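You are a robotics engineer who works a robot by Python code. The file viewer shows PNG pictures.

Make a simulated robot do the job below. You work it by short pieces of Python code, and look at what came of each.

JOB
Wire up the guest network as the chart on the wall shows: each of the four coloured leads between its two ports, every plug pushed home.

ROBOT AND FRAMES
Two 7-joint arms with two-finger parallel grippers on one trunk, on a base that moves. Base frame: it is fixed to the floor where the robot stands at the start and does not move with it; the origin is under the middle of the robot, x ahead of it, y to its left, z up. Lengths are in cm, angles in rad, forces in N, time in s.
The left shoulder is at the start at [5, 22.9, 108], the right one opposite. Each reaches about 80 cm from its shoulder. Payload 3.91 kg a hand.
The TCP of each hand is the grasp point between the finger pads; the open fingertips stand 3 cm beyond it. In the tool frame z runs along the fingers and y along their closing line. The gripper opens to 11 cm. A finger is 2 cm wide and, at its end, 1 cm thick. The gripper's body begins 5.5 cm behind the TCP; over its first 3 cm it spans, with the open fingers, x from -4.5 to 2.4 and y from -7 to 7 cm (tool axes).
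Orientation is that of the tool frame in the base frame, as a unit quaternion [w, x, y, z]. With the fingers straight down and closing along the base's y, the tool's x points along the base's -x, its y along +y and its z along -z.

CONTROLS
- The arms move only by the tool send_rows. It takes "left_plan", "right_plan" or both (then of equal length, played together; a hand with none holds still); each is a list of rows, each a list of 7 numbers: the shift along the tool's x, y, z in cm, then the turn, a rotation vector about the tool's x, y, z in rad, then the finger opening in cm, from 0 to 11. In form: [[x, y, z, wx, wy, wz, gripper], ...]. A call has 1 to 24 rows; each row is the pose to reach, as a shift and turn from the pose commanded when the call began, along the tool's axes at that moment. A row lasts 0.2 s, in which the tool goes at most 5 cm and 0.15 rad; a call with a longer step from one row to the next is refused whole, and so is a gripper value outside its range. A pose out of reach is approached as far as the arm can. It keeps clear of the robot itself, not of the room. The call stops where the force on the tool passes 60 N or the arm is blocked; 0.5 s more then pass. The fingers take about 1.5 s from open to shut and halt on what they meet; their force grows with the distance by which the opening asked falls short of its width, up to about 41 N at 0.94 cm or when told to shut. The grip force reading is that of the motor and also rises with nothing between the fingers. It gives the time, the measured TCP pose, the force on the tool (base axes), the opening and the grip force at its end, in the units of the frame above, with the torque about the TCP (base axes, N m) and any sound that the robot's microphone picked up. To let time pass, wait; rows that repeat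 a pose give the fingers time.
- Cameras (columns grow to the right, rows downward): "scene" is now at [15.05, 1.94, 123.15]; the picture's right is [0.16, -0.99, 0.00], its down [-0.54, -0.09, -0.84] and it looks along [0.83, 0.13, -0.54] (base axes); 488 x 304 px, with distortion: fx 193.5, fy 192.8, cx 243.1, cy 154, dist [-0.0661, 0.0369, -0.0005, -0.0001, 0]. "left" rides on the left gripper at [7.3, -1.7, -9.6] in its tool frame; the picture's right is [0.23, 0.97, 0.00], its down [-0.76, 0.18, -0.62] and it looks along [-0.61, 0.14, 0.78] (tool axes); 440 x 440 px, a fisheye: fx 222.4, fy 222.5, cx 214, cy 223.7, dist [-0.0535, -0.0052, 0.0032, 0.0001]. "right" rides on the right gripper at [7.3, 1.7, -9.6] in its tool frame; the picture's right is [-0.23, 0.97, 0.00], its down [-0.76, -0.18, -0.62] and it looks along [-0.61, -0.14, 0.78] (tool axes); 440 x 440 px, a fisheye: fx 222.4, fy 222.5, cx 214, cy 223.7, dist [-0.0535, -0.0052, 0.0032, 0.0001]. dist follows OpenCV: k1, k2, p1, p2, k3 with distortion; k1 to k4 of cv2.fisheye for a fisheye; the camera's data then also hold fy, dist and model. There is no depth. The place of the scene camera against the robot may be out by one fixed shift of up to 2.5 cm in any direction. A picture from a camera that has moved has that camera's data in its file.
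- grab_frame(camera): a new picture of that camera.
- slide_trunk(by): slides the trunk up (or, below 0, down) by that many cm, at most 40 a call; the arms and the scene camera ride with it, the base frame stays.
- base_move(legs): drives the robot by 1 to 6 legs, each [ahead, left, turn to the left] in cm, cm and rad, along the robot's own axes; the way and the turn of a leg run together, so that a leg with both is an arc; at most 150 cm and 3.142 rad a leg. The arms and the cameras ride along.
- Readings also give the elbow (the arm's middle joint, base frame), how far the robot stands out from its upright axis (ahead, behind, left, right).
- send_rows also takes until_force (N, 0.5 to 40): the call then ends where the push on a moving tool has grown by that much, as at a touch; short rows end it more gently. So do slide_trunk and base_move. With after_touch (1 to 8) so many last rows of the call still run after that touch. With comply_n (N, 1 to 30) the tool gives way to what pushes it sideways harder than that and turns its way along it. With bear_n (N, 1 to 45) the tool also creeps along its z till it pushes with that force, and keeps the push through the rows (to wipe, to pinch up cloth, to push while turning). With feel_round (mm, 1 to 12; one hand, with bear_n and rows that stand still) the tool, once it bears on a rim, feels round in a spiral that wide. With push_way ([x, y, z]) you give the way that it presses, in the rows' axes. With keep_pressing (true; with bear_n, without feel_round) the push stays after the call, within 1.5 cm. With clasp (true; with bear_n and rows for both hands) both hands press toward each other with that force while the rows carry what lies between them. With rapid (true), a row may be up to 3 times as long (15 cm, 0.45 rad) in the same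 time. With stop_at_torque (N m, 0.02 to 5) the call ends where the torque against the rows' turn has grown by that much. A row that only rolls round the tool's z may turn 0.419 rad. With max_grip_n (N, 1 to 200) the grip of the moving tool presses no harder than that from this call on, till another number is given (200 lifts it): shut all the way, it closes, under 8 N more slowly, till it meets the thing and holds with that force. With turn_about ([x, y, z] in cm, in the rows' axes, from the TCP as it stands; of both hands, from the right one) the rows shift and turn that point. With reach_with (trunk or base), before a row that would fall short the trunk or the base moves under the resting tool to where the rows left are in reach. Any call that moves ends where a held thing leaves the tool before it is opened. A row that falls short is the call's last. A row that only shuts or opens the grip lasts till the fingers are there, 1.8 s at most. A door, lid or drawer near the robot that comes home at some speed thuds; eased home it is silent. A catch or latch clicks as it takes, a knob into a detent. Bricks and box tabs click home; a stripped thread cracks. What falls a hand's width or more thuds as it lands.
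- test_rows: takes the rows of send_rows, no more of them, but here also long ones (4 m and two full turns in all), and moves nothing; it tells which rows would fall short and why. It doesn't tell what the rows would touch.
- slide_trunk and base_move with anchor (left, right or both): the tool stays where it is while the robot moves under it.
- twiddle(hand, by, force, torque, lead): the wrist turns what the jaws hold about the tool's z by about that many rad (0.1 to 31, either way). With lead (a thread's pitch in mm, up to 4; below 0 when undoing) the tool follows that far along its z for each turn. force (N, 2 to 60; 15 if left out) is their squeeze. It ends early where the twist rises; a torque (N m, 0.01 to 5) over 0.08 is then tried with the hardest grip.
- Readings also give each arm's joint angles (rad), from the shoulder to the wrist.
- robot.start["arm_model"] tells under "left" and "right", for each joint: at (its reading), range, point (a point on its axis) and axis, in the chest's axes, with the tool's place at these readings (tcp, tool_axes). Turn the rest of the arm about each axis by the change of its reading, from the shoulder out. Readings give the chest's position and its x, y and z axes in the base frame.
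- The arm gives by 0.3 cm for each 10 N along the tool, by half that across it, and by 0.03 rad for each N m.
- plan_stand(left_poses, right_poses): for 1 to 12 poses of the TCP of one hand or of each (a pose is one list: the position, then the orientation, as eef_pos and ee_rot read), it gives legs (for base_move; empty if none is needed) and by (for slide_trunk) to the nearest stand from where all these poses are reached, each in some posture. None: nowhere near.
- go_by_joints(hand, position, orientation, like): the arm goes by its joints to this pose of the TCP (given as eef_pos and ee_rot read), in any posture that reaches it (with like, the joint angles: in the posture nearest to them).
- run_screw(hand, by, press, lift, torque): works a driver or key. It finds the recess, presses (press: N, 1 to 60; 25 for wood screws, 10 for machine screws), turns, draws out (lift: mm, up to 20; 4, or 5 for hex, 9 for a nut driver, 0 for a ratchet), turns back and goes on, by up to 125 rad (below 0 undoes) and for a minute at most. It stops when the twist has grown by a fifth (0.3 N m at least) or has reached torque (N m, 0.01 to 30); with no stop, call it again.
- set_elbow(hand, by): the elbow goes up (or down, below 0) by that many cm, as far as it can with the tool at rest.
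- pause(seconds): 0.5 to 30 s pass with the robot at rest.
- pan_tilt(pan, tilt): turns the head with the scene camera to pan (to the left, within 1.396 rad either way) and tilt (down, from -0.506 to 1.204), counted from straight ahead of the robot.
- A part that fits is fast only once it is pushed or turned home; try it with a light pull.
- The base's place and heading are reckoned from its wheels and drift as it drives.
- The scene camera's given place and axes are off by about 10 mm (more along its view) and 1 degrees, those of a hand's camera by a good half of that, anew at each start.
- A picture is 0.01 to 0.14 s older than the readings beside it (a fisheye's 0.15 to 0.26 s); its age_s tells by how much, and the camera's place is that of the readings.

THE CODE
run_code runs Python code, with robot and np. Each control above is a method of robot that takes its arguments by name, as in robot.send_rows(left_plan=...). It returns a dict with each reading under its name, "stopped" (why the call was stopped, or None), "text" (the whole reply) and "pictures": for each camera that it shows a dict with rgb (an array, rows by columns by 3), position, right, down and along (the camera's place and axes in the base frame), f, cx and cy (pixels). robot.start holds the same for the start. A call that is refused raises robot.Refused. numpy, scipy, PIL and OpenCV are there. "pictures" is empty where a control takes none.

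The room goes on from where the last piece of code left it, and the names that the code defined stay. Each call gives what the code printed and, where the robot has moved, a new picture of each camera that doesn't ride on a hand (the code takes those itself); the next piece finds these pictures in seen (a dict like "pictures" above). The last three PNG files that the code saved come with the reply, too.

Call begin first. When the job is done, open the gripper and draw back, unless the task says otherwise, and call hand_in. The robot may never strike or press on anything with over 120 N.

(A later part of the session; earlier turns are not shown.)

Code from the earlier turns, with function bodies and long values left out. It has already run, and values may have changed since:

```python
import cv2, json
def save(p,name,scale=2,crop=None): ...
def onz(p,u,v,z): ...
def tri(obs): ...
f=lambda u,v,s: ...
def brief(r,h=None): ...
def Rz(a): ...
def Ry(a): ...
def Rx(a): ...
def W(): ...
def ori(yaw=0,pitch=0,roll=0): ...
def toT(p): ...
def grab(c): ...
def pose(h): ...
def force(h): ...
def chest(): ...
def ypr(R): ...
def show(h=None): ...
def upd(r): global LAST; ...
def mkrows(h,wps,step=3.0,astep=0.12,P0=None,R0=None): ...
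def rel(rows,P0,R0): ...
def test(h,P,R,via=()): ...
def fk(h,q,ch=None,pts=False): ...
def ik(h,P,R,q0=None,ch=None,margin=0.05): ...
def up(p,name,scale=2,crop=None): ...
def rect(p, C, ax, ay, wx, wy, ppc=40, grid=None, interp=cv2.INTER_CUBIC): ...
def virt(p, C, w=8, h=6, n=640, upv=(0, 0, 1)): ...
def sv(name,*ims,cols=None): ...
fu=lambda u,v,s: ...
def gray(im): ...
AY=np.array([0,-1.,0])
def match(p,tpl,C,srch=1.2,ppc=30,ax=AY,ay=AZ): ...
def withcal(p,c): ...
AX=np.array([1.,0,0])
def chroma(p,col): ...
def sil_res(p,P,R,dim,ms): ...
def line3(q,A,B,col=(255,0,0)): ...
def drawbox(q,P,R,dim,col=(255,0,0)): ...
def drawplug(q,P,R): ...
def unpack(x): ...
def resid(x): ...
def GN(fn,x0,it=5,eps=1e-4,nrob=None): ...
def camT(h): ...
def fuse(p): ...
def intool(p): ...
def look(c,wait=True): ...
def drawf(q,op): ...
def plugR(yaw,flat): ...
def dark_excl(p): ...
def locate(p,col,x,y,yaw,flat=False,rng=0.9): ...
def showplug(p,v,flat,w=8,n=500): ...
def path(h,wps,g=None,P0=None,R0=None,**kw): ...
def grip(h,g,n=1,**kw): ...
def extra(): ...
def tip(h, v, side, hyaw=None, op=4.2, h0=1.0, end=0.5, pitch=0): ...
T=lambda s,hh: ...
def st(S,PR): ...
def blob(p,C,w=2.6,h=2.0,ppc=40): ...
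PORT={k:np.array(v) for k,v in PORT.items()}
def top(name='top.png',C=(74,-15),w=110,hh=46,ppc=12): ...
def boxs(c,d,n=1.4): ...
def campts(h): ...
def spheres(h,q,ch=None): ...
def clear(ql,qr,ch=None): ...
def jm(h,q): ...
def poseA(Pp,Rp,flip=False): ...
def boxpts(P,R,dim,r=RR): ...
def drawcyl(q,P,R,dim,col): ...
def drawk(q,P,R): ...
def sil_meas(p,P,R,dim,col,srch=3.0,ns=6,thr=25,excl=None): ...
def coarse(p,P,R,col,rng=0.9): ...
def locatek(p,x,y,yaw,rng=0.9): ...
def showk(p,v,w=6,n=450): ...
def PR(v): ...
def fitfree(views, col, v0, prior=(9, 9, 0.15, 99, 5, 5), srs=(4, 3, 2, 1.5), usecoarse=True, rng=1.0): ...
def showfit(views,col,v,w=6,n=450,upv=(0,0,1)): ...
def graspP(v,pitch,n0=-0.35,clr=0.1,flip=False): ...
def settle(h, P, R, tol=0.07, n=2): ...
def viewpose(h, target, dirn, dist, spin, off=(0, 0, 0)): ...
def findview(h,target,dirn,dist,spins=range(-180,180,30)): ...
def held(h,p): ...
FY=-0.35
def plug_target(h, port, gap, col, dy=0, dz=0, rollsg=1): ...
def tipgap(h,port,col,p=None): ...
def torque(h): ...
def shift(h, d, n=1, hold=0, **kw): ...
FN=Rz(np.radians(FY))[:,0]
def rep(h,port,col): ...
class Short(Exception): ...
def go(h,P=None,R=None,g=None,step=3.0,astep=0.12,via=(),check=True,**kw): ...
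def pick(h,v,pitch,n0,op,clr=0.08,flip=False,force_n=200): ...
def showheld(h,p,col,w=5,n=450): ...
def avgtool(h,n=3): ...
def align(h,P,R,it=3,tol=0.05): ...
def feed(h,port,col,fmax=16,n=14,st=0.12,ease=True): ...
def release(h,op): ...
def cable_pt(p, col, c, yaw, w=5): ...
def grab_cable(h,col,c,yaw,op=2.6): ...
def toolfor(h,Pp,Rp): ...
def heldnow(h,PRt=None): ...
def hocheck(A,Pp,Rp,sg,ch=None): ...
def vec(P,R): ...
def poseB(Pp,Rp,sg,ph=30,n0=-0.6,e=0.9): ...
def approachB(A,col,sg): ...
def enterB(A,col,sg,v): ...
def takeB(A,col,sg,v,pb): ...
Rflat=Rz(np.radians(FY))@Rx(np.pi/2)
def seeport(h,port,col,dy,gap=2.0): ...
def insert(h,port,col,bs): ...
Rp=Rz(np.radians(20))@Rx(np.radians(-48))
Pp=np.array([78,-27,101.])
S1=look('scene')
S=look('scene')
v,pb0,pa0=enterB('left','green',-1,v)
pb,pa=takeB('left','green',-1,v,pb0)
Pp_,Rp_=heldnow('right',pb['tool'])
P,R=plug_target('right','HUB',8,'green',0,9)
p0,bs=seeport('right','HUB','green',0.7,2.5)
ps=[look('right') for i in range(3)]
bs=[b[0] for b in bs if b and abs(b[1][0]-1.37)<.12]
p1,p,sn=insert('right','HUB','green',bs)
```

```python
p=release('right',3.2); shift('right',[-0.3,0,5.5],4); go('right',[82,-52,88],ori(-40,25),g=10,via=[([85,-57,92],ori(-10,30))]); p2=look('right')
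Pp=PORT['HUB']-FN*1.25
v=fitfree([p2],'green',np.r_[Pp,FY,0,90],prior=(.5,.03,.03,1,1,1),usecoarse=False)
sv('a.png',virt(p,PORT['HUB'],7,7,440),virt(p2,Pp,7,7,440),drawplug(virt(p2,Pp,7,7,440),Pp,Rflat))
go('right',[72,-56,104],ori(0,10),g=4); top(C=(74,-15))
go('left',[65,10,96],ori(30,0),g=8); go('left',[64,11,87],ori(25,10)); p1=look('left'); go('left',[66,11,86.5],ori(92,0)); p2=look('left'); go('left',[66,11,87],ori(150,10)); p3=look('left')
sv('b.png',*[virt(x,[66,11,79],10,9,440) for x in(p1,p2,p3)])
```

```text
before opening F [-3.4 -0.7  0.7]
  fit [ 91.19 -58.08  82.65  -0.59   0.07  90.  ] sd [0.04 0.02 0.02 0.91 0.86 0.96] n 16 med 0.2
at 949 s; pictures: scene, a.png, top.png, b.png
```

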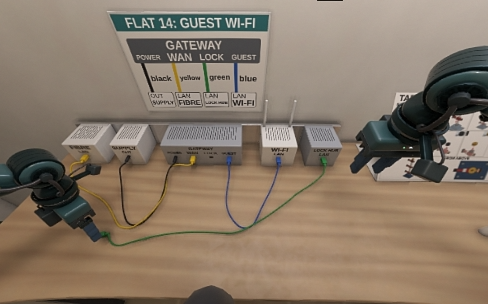

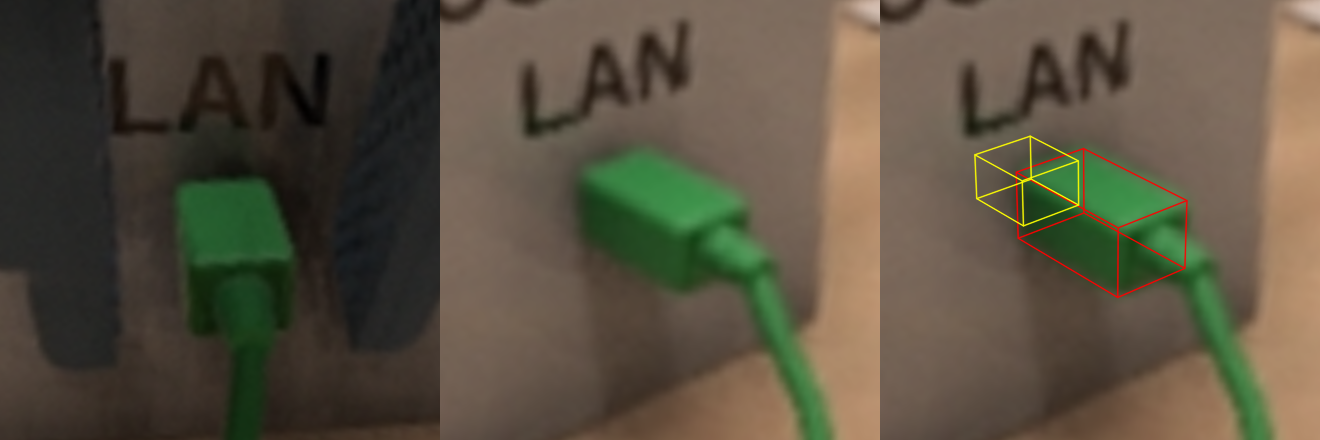

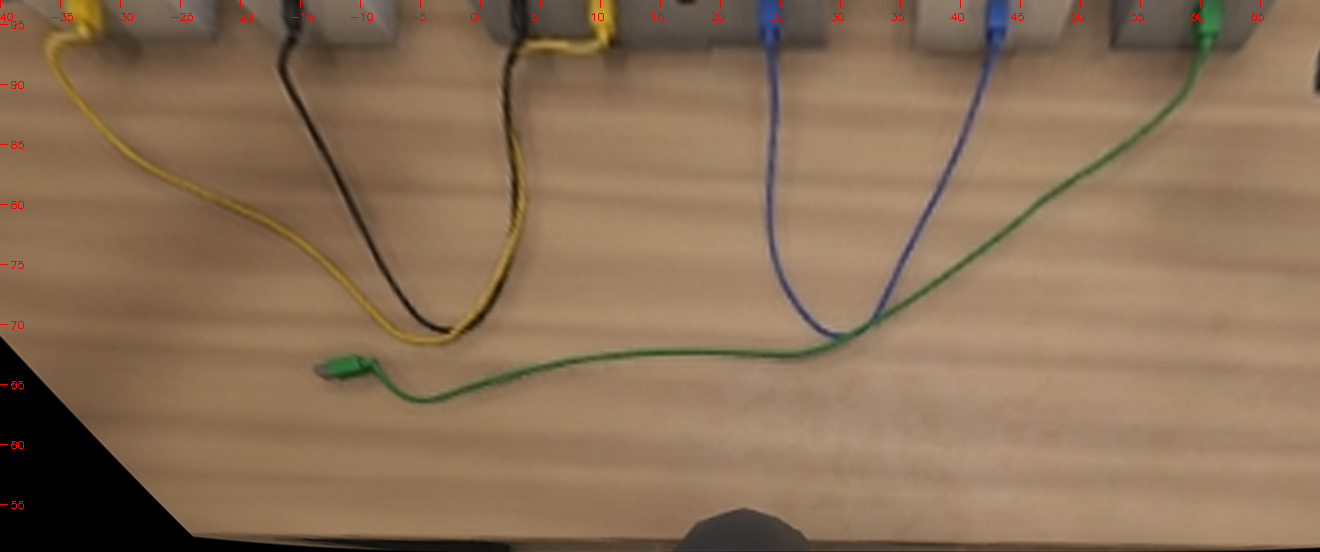

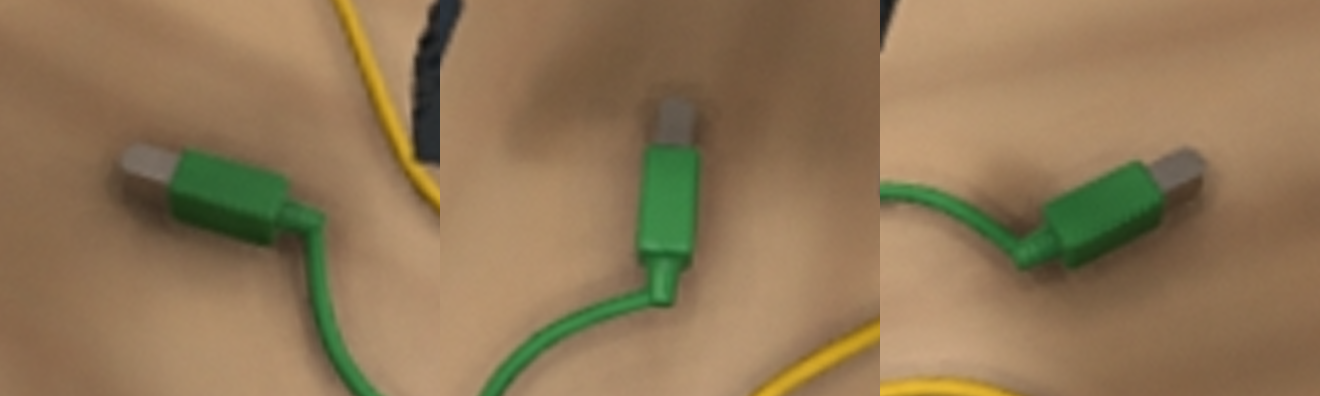

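```python
v=fitfree([p2,p1,p3],'green',[66.1,10.8,78.7,97,0,0],prior=(9,9,.3,99,10,15),rng=1.5); sv('b.png',*showfit([p2,p1,p3],'green',v,6,400))
assert abs(v[5])<6 and abs(v[4])<5
v[4]=0; v[5]=0; v[2]=78.7
go('left',[66,12,86],ori(v[3],0),g=2.6)
p3,p4=pick('left',v,0,2.42,2.4)
shift('left',[0,-1,7],5); p5=look('left')
Rp=Rz(np.radians(20))@Rx(np.radians(-48)); Pp=np.array([79,-23,100.]); hocheck('left',Pp,Rp,-1)
go('left',*toolfor('left',[74,-5,99],Rz(np.radians(55))),step=2)
go('left',*toolfor('left',Pp,Rp),step=2); S=look('scene')
go('right',[72,-50,108],ori(10,20))
v,pb,pa=approachB('left','green',-1); show()
sv('a.png',showheld('left',p5,'green',7,440),*showfit([pb,pa],'green',v,8,440))
```

```text
fit [ 66.26  10.96  78.64 101.28  -0.32  -1.57] sd [0.01 0.01 0.02 0.74 1.77 1.09] n 52 med 0.26
 at [-0.05 -0.03  0.01] [-1.2 -0.4  0.5]
 left P [65.66 13.27 80.98] ypr [101.2   0.1   0.5] F [0.8 0.2 0. ] open 0.67 gf 41.3 J [ 0.81  1.38 -1.4   1.84 -1.89  1.06 -0.84] elbow [ 43.  25. 115.]
 t 957.2 stopped None chest [ 31.9 -28.1 120.5] {}
 in hand [ 2.41 -0.07  2.38] [-1.     0.001  0.003]
[ 79. -23. 100.] err 0.0 clear [ 3.2 22. ] jm 0.65 0.6 [ 1.2  0.8 -1.3  1.9 -1.6  0.8 -1.9] [ 1.3  0.6 -1.5  1.9 -1.9  0.7 -1.9]
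 expected [ 79.06 -23.08 100.02  20.23  -0.42 -48.2 ]
  fit [ 78.83 -22.95 100.27  20.98  -0.22 -46.72] sd [0.02 0.01 0.01 0.9  1.01 0.8 ] n 23 med 0.12
 left P [ 80.74 -20.59 101.58] ypr [ 20.7  -0.7 -47.7] F [-0.2 -0.2 -0.2] open 0.67 gf 41.2 J [ 1.07  0.8  -1.12  1.87 -1.64  0.94 -1.88] elbow [ 57.  16. 110.]
 right P [ 77.11 -27.14 103.67] ypr [19.9 36.8 41.5] F [ 0.2 -0.1  0.5] open 4.49 gf 0.0 J [ 1.45  0.69 -1.57  1.99 -1.79  0.69 -1.94] elbow [ 62. -69. 117.]
 t 973.3 stopped None chest [ 31.9 -28.1 120.1] {}
at 973 s; pictures: scene, b.png, a.png
```

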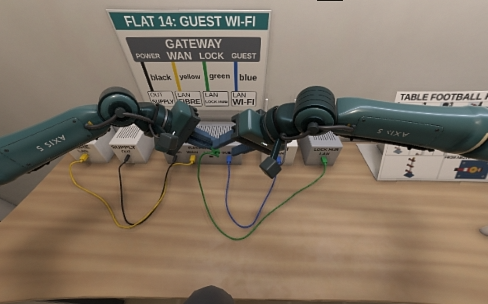

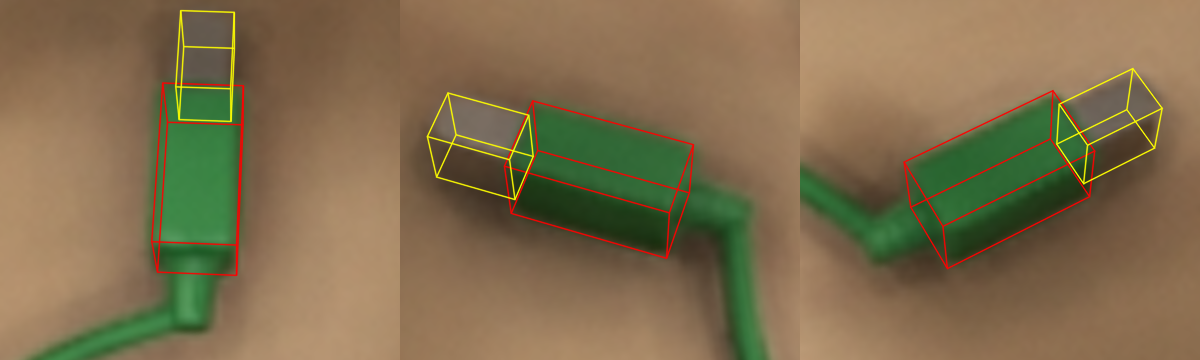

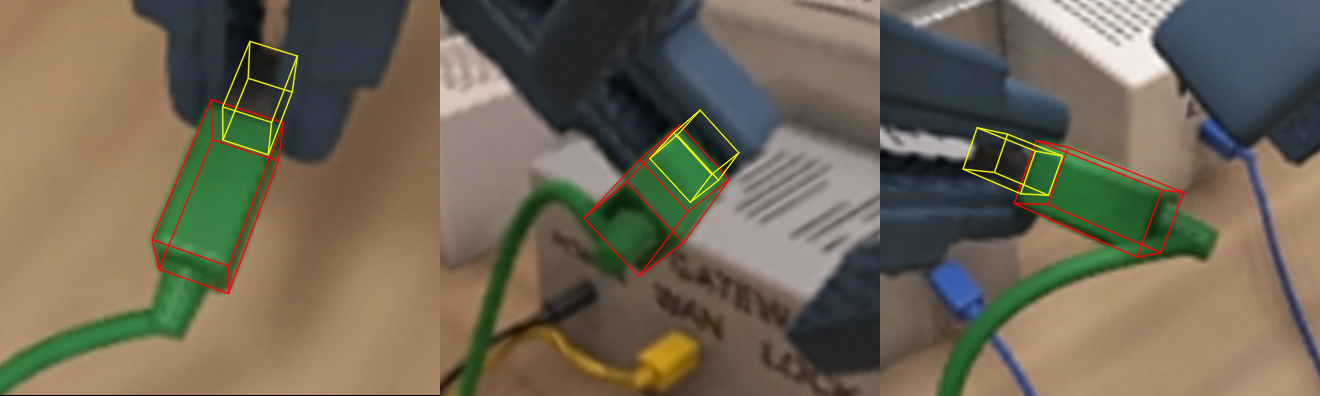

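```python
R0=pose('right')[1]; shift('right',-R0[:,2]*8,4); S0_=look('scene')
go('right',[72,-46,112],ori(10,20))
upd(robot.slide_trunk(by=6)); S1=look('scene'); a1=look('left')
Pp=np.array([81,-18,111.]); hocheck('left',Pp,Rp,-1)
go('left',*toolfor('left',Pp,Rp),step=2); S2=look('scene'); a2=look('left'); show()
sv('a.png',*[cv2.resize(s_['rgb'][100:280,140:320],None,fx=2.4,fy=2.4,interpolation=cv2.INTER_CUBIC) for s_ in(S0_,S1,S2)],showheld('left',a1,'green',10,430),showheld('left',a2,'green',10,430),cols=3)
```

```text
[ 81. -18. 111.] err 0.0 clear [ 3.2 33. ] jm 0.71 0.74 [ 1.3  0.9 -1.2  1.8 -1.4  1.  -2. ] [ 1.4  0.4 -1.4  1.8 -1.9  0.8 -1.9]
 left P [ 82.7 -15.3 112.7] ypr [ 19.3   1.  -47.4] F [ 0.6 -0.  -0.3] open 0.67 gf 41.2 J [ 1.14  0.88 -1.03  1.8  -1.46  1.06 -2.03] elbow [ 57.  18. 118.]
 right P [ 72.16 -46.16 117.97] ypr [10.  19.7  0.2] F [-0.5  0.2  0.3] open 4.49 gf 0.0 J [ 1.89  0.97 -1.57  2.22 -1.57  1.5  -2.04] elbow [ 55. -75. 132.]
 t 982.1 stopped None chest [ 32.  -28.2 126.4] {}
at 982 s; pictures: scene, a.png
```

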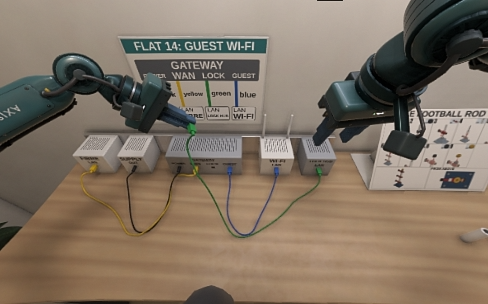

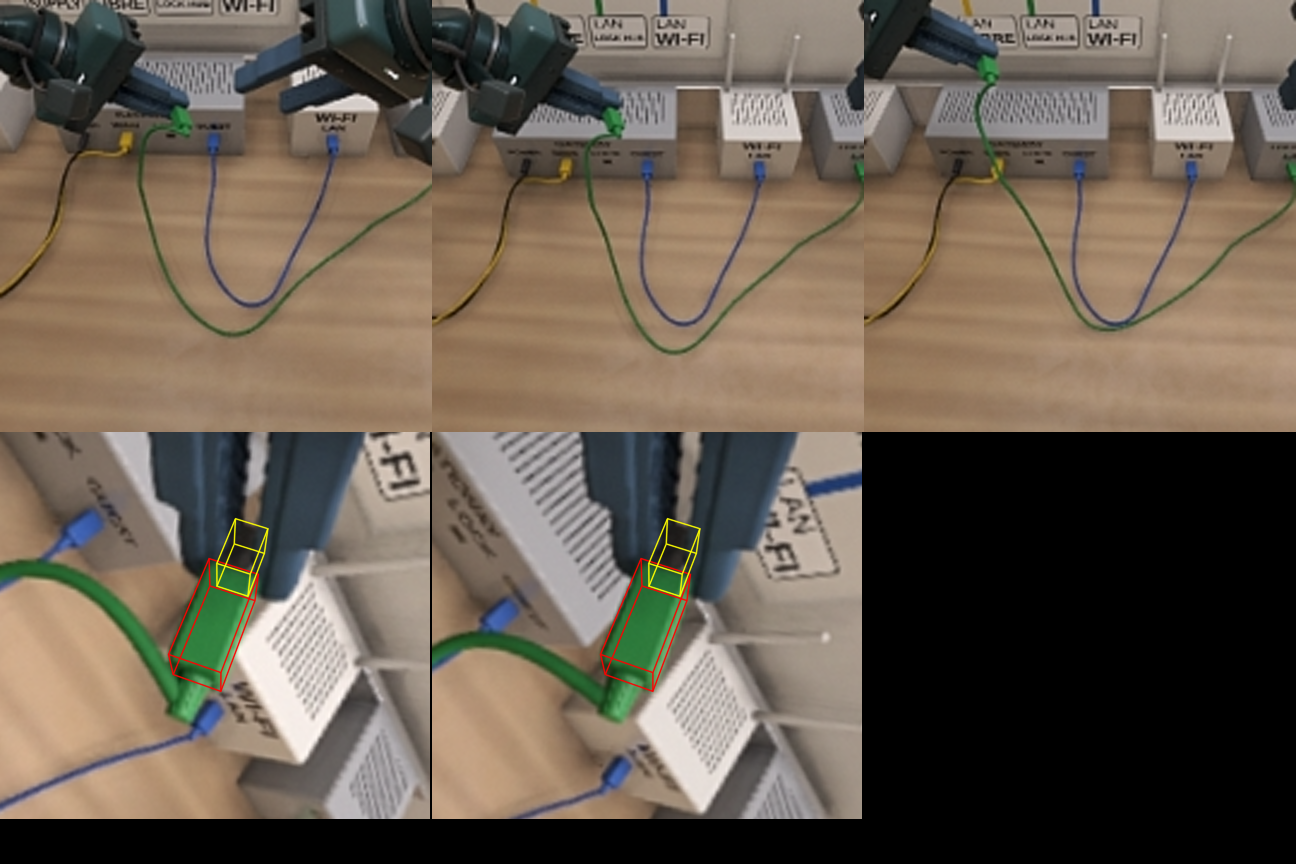

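```python
Pp=np.array([82,-17.5,113.5]); hocheck('left',Pp,Rp,-1); go('left',*toolfor('left',Pp,Rp),step=1)
v,pb,pa=approachB('left','green',-1); show()
sv('a.png',*showfit([pb,pa],'green',v,9,640))
```

```text
[ 82.  -17.5 113.5] err 0.0 clear [ 3.2 35.5] jm 0.76 0.79 [ 1.3  0.9 -1.2  1.8 -1.3  1.  -2.1] [ 1.4  0.4 -1.4  1.7 -1.8  0.9 -1.9]
 expected [ 82.09 -17.57 113.66  20.03  -0.19 -47.93]
  fit [ 82.03 -17.55 113.71  20.76   0.59 -47.9 ] sd [0.02 0.01 0.01 0.85 0.95 0.79] n 25 med 0.07
 left P [ 83.73 -15.15 115.22] ypr [ 20.3  -0.2 -47.4] F [ 1.3 -0.4 -0.1] open 0.67 gf 40.7 J [ 1.2   0.85 -1.01  1.75 -1.42  1.12 -2.03] elbow [ 58.  17. 119.]
 right P [ 80.13 -21.84 117.25] ypr [19.8 37.6 42. ] F [-0.   0.2 -0.4] open 4.49 gf 0.0 J [ 1.58  0.49 -1.48  1.8  -1.65  0.8  -1.93] elbow [ 65. -64. 127.]
 t 990.5 stopped None chest [ 32.  -28.2 126.4] {}
at 991 s; pictures: scene, a.png
```

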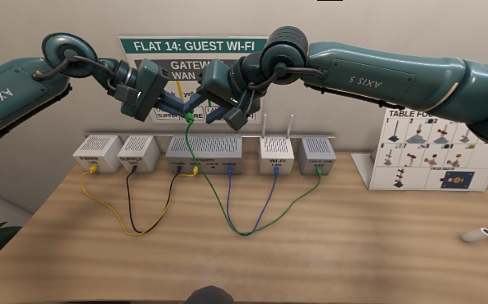

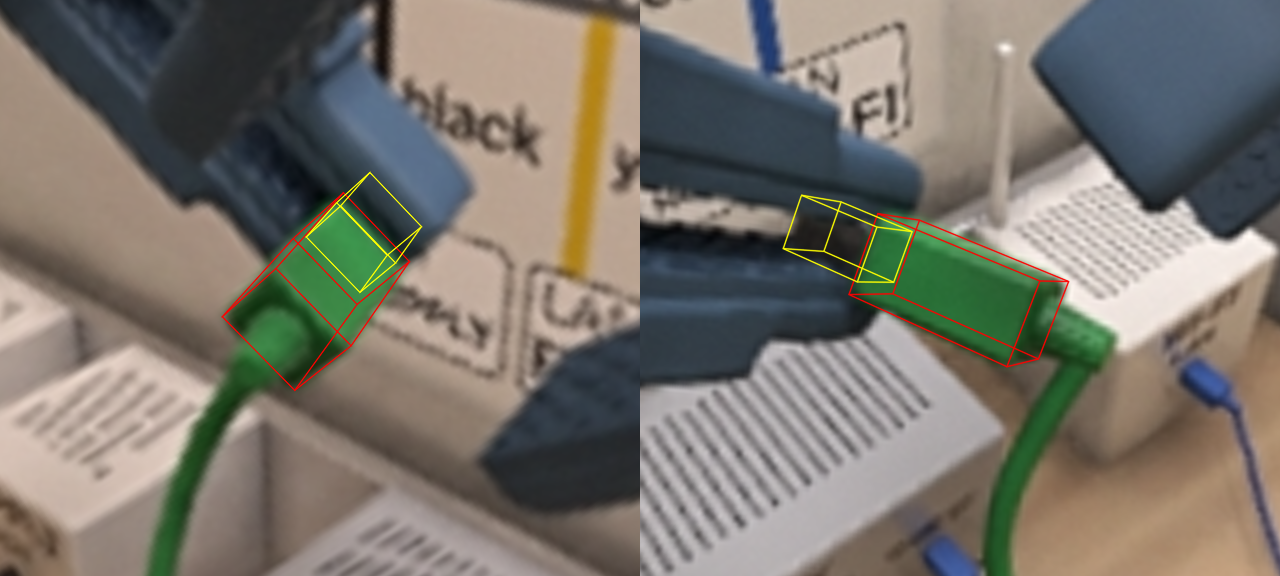

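```python
v,pb0,pa0=enterB('left','green',-1,v)
pb,pa=takeB('left','green',-1,v,pb0)
Pp_,Rp_=heldnow('right',pb['tool'])
go('left',[72,6,118],ori(10,5))
P,R=plug_target('right','LOCK',12,'green',2,26); go('right',P,R,step=2)
upd(robot.slide_trunk(by=-13)); extra(); S1=look('scene')
P,R=plug_target('right','LOCK',14,'green',2,3); go('right',P,R,step=2); S2=look('scene')
p0,bs=seeport('right','LOCK','green',0.75,2.5); show('right'); top(C=(74,-15))
sv('a.png',drawplug(virt(pa,Pp_,7,6.3,440),Pp_,Rp_),virt(p0,PORT['LOCK'],12,11,440),showheld('right',p0,'green',6,440),cols=3)
```

```text
fit [ 81.97 -17.5  113.68  20.76   0.59 -47.9 ] sd [0.06 0.05 0.05 0.05 0.05 0.05] n 8 med 0.02
 B error (tool axes) [0.23 0.03 0.18] [ 0.  -0.2 -0.2] [-0.2 -0.1  0.2]
  fit [ 81.96 -17.51 113.64  20.76   0.59 -47.9 ] sd [0.06 0.05 0.05 0.05 0.05 0.05] n 11 med 0.1
 B error (tool axes) [ 0.07 -0.03  0.11] [0.1 0.2 0.3] [0.5 0.7 0. ]
 in B [-0.45 -0.03  2.51] [-0.865 -0.005  0.502]
 left P [ 83.71 -15.1  115.23] ypr [ 20.2   0.  -47.4] F [-0.7  1.2  0. ] open 0.67 gf 41.4 J [ 1.2   0.86 -1.01  1.75 -1.42  1.12 -2.03] elbow [ 57.  17. 119.]
 right P [ 80.89 -19.29 115.02] ypr [21.5 39.2 42. ] F [ 0.5 -2.9 -0.1] open 1.42 gf 9.3 J [ 1.54  0.41 -1.51  1.73 -1.71  0.75 -1.94] elbow [ 66. -61. 126.]
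 t 998.9 stopped None chest [ 32.  -28.2 126.4] {}
 left P [ 83.71 -15.1  115.23] ypr [ 20.2   0.  -47.4] F [-0.4 -0.3 -0.5] open 2.96 gf 0.1 J [ 1.2   0.85 -1.01  1.75 -1.42  1.12 -2.03] elbow [ 57.  17. 119.]
 right P [ 80.88 -19.21 114.9 ] ypr [21.6 39.1 42. ] F [ 0.5 -0.   0.2] open 1.40 gf 37.1 J [ 1.54  0.41 -1.51  1.73 -1.71  0.75 -1.94] elbow [ 66. -62. 125.]
 t 1000.7 stopped None chest [ 32.  -28.2 126.4] {}
  None
  None
  None
 right P [ 86.17 -17.44  84.99] ypr [-0.4 30.  -0.5] F [ 0.4  0.3 -0.1] open 1.40 gf 36.3 J [ 1.55 -0.17 -1.96  1.15 -1.99  1.14 -1.61] elbow [ 67. -44. 112.]
 t 1016.4 stopped None chest [ 31.9 -28.2 113.3] {}
at 1016 s; pictures: scene, top.png, a.png
```

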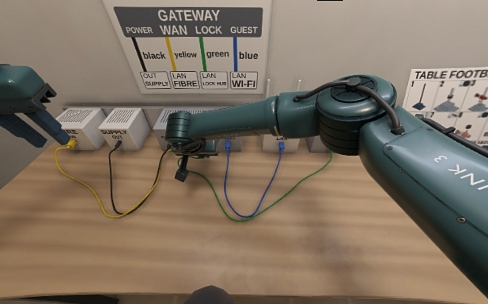

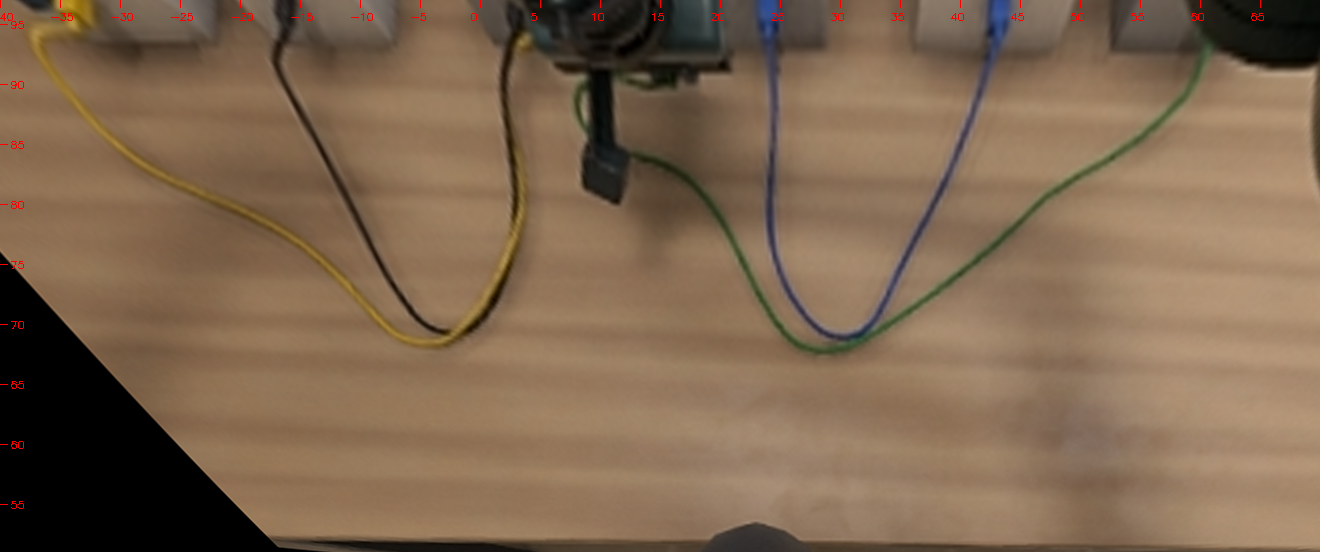

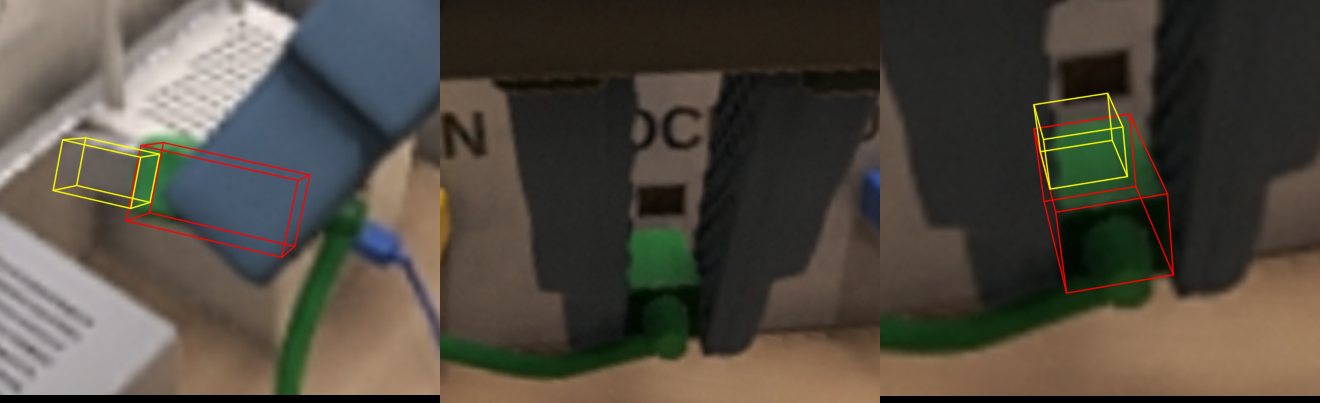

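```python
ps=[look('right') for i in range(3)]; bs=[blob(p,PORT['LOCK'],1.7,1.5) for p in ps]; print(bs); bs=[b[0] for b in bs if b and abs(b[1][0]-1.37)<.12]
P,R=plug_target('right','LOCK',-1.6,'green'); print(test('right',P,R))
p1,p,sn=insert('right','LOCK','green',bs)
sv('a.png',*[virt(x,PORT['LOCK'],8,8,440) for x in(ps[0],p1,p)])
```

```text
[None, None, None]
every row is in reach
[ 92.86 -18.17  82.7 ]
 aligned [-0.02 -0.11  0.07] [ 0.   0.3 -0.1]
[-0.784  0.108 -0.05 ]
STOP stopped in row 13 (right hand): the force on the tool changed by as much as was asked; the commanded pose now lies on the row's line, as far along as 
 tip [ 0.41 -0.11  0.04] F [-0.1 -2.   0.2] T [-0.03  0.01 -0.06] open 1.4
 tip [ 0.41 -0.1   0.05] F [-0.1 -2.7  0.7] T [-0.03 -0.04 -0.1 ] open 1.4
 tip [ 0.45 -0.1   0.05] F [-1.5 -0.9  1. ] T [-0.01 -0.04 -0.02] open 1.4
 tip [ 0.39 -0.06  0.08] F [-3.  -1.3  0.8] T [ 0.    0.03 -0.06] open 1.4
 tip [ 0.41 -0.12  0.07] F [-4.  -1.2  0.7] T [-0.03  0.03 -0.04] open 1.4
 tip [ 0.58 -0.05  0.06] F [-5.4 -1.  -0.8] T [-0.01  0.06 -0.05] open 1.4
 tip [ 0.62 -0.06  0.07] F [-6.3 -1.2  0.3] T [-0.04  0.12 -0.08] open 1.4
 tip [0.68 0.01 0.07] F [-7.1 -2.3  2. ] T [-0.05  0.07 -0.13] open 1.4
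 tip [ 0.74 -0.03  0.05] F [-8.8 -0.7  0.1] T [-0.    0.13 -0.08] open 1.4
 tip [ 0.75 -0.01  0.07] F [-10.   -3.5   0. ] T [-0.08  0.16 -0.11] open 1.4
 tip [0.72 0.04 0.04] F [-12.7  -2.    0.5] T [-0.06  0.21 -0.1 ] open 1.4
  > heard: snap
 tip [ 1.23 -0.12  0.12] F [-8.8 -0.9  0.2] T [ 0.    0.17 -0.02] open 1.4
 tip [ 1.15 -0.03  0.05] F [-9.1 -1.4  2.1] T [-0.01  0.11 -0.07] open 1.4
 tip [ 1.13 -0.07  0.06] F [-9.9 -1.1  0.8] T [-0.01  0.2  -0.1 ] open 1.4
 tip [ 1.13 -0.07  0.06] F [-12.2  -2.7   0.4] T [-0.03  0.22 -0.1 ] open 1.4
 tip [ 1.07 -0.07  0.05] F [-15.4  -3.3   0.9] T [-0.05  0.23 -0.1 ] open 1.4
 tip [ 1.07 -0.06  0.06] F [-16.1  -2.2   1. ] T [-0.08  0.17 -0.08] open 1.4
 tip [ 1.25 -0.02  0.03] F [-18.   -2.3   2.9] T [-0.05  0.23 -0.1 ] open 1.4
snapped True
at 1047 s; pictures: scene, a.png
```

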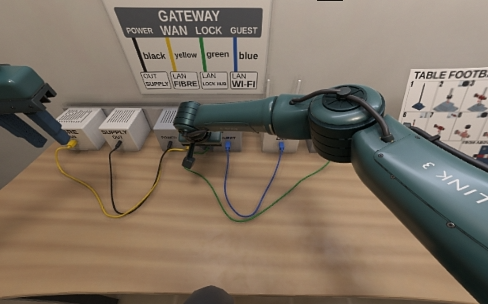

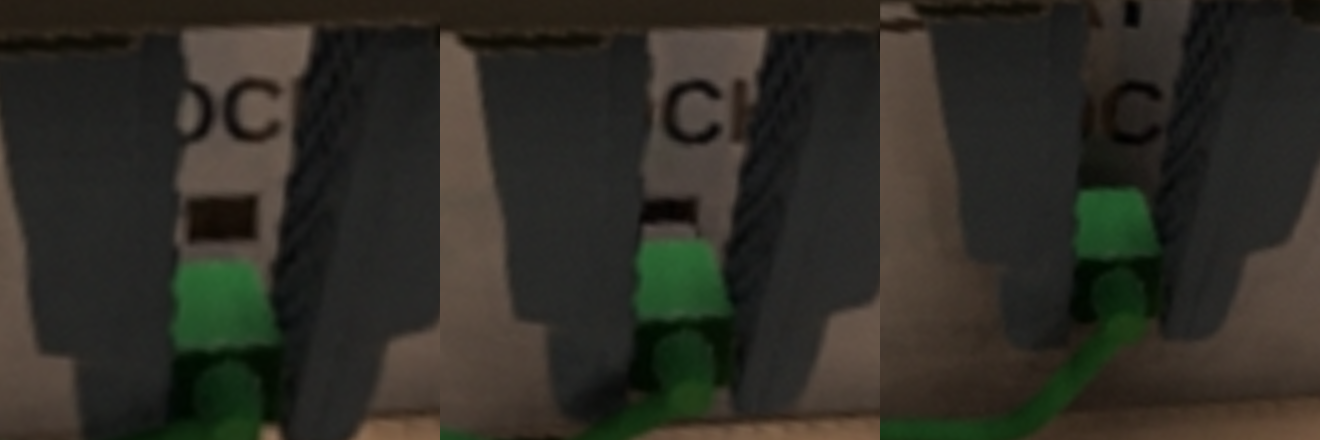

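```python
p=release('right',2.8); shift('right',[-0.2,0,6],4); go('right',[78,-26,95],ori(0,10),g=10)
go('right',[76,-40,95],ori(-90,0),astep=.14); go('right',[80,-40,93],ori(-178,0),astep=.14)
CH={}
for k in('HUB','WIFI','GUEST','LOCK'):
    go('right',[PORT[k][0]-9.0,PORT[k][1]+1.3,90],ori(-178,0)); CH[k]=look('right')
go('right',[76,-45,97],ori(-90,0),astep=.14); go('right',[70,-56,102],ori(0,10),astep=.14)
sv('a.png',*[rect(CH[k],PORT[k]-FN*1.2+[0,0,.3],AY,AX,6,7,55,grid=1) for k in CH])
```

```text
before opening F [-5.4  2.6 -0.1]
at 1073 s; pictures: scene, a.png
```

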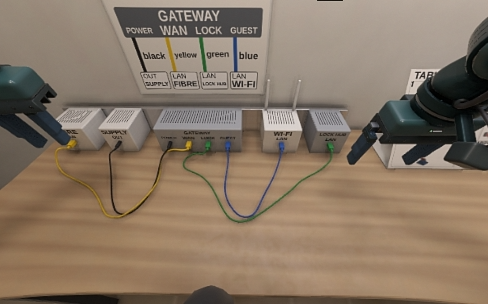

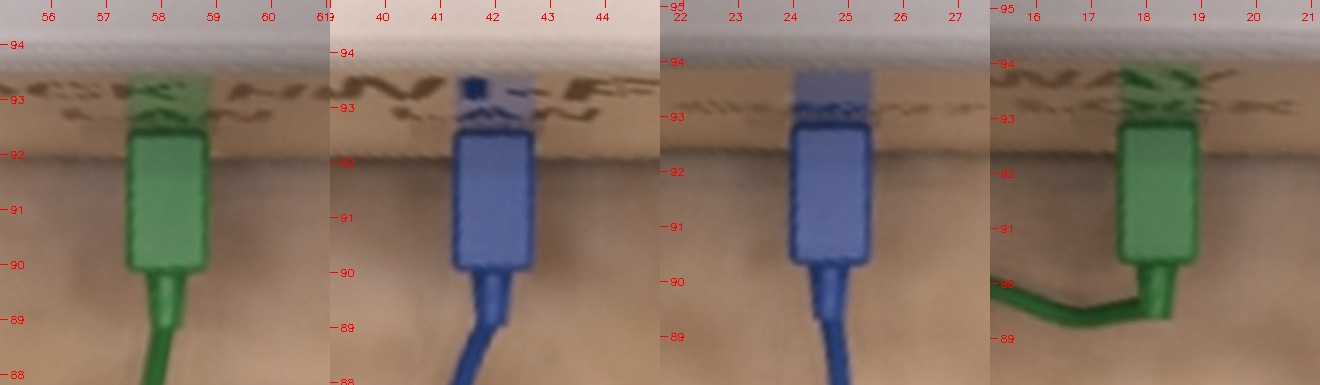

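```python
go('left',[74,0,98],ori(90,0),g=10,astep=.14); go('left',[80,-5,94],ori(178,0),astep=.14)
for k in('WAN','POWER','SUPPLY','FIBRE'):
    try:
        go('left',[PORT[k][0]-9.6,PORT[k][1]-1.8,91],ori(178,0))
    except Short as e:
        print(k,e); go('left',[PORT[k][0]-11,PORT[k][1]-6,91],ori(178,0))
    CH[k]=look('left')
go('left',[74,6,98],ori(90,0),astep=.14); go('left',[68,4,102],ori(0,10),astep=.14)
sv('b.png',*[rect(CH[k],PORT[k]-FN*1.2+[0,0,.3],AY,AX,6,7,55,grid=1) for k in('WAN','POWER','SUPPLY','FIBRE')])
```

```text
at 1091 s; pictures: scene, b.png
```

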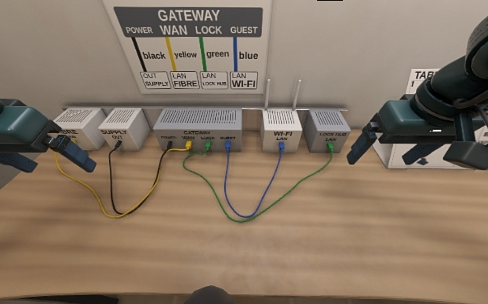

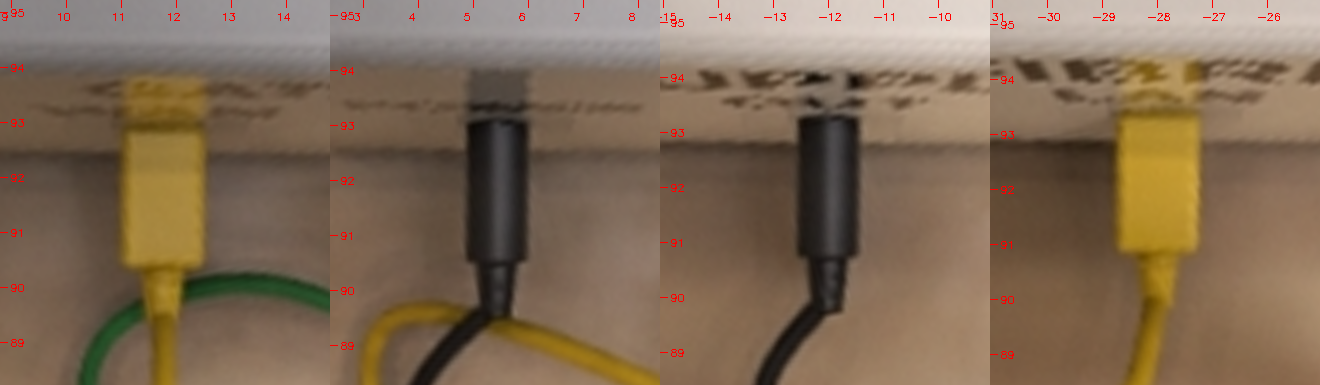

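```python
go('left',[64,10,106],ori(0,0),g=11); go('right',[64,-64,106],ori(0,0),g=11)
upd(robot.base_move(legs=[[-12,13,0]],until_force=15)); extra()
upd(robot.pan_tilt(pan=0,tilt=0.52)); upd(robot.pause(seconds=3)); extra(); show()
S=grab('scene'); save(S,'s.png',4,(70,30,410,270))
```

```text
left P [ 52.02  22.71 106.16] ypr [-0.3 -0.4 -0.2] F [ 0.1 -0.2 -0.2] open 11.00 gf 0.1 J [ 1.44  1.49 -1.01  2.12 -1.34  1.95 -2.48] elbow [ 29.  38. 114.]
 right P [ 51.87 -51.44 106.11] ypr [ 0.2 -0.3  0.2] F [ 0.1  0.6 -0.3] open 10.99 gf 0.0 J [ 2.    1.48 -1.59  2.16 -1.3   1.89 -2.42] elbow [ 29. -69. 115.]
 t 1101.7 stopped None chest [ 19.8 -15.3 113.3] {}
at 1102 s; pictures: scene, s.png
```

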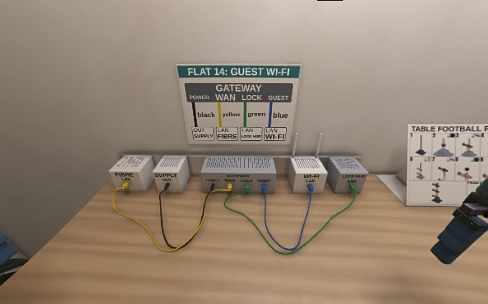

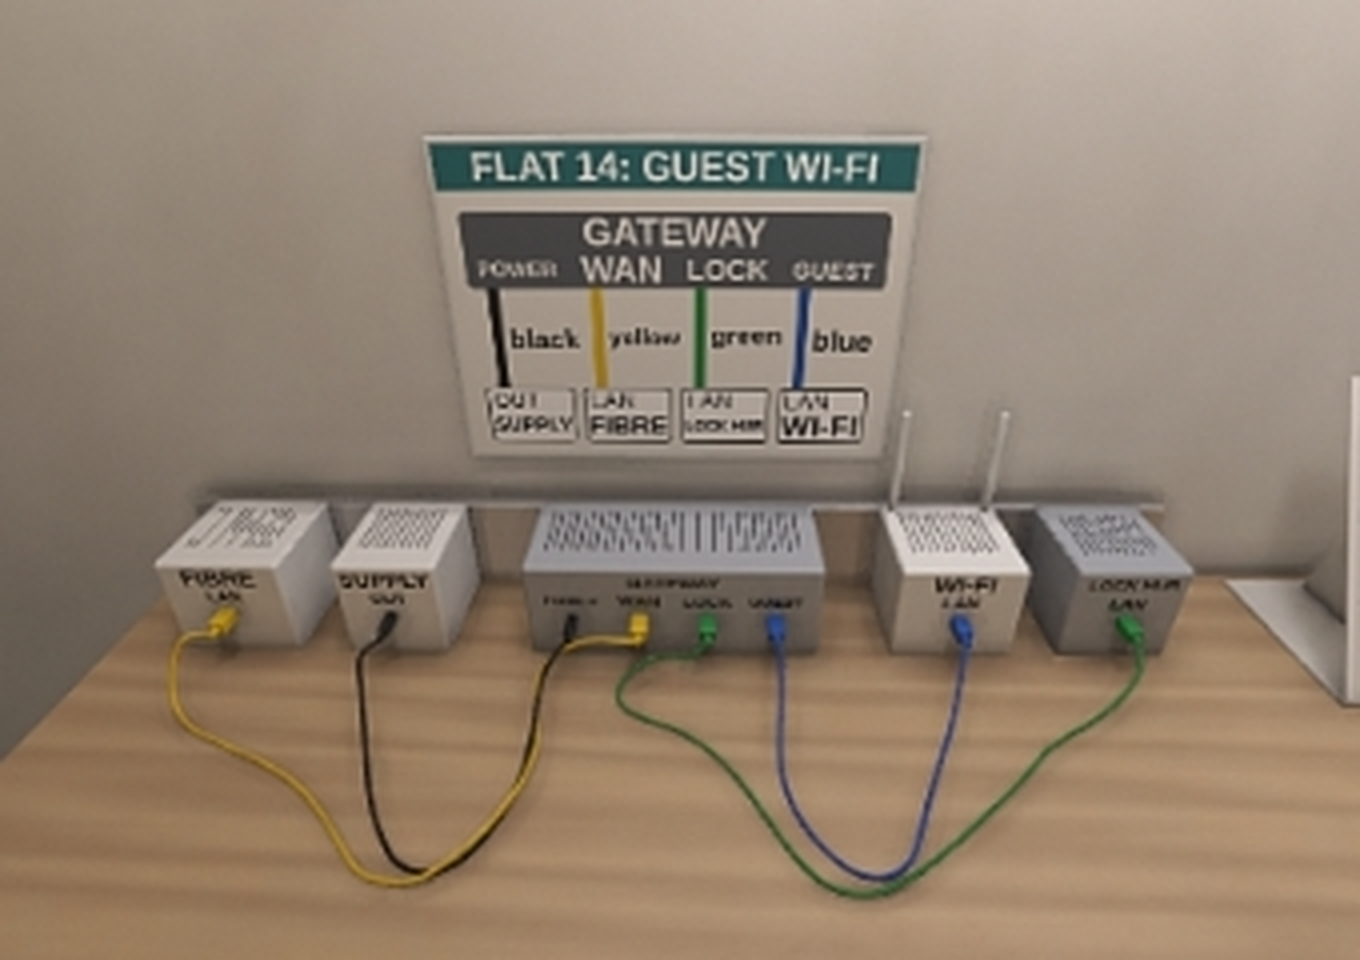

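Request:
hand_in()

```text
Handed in.
```

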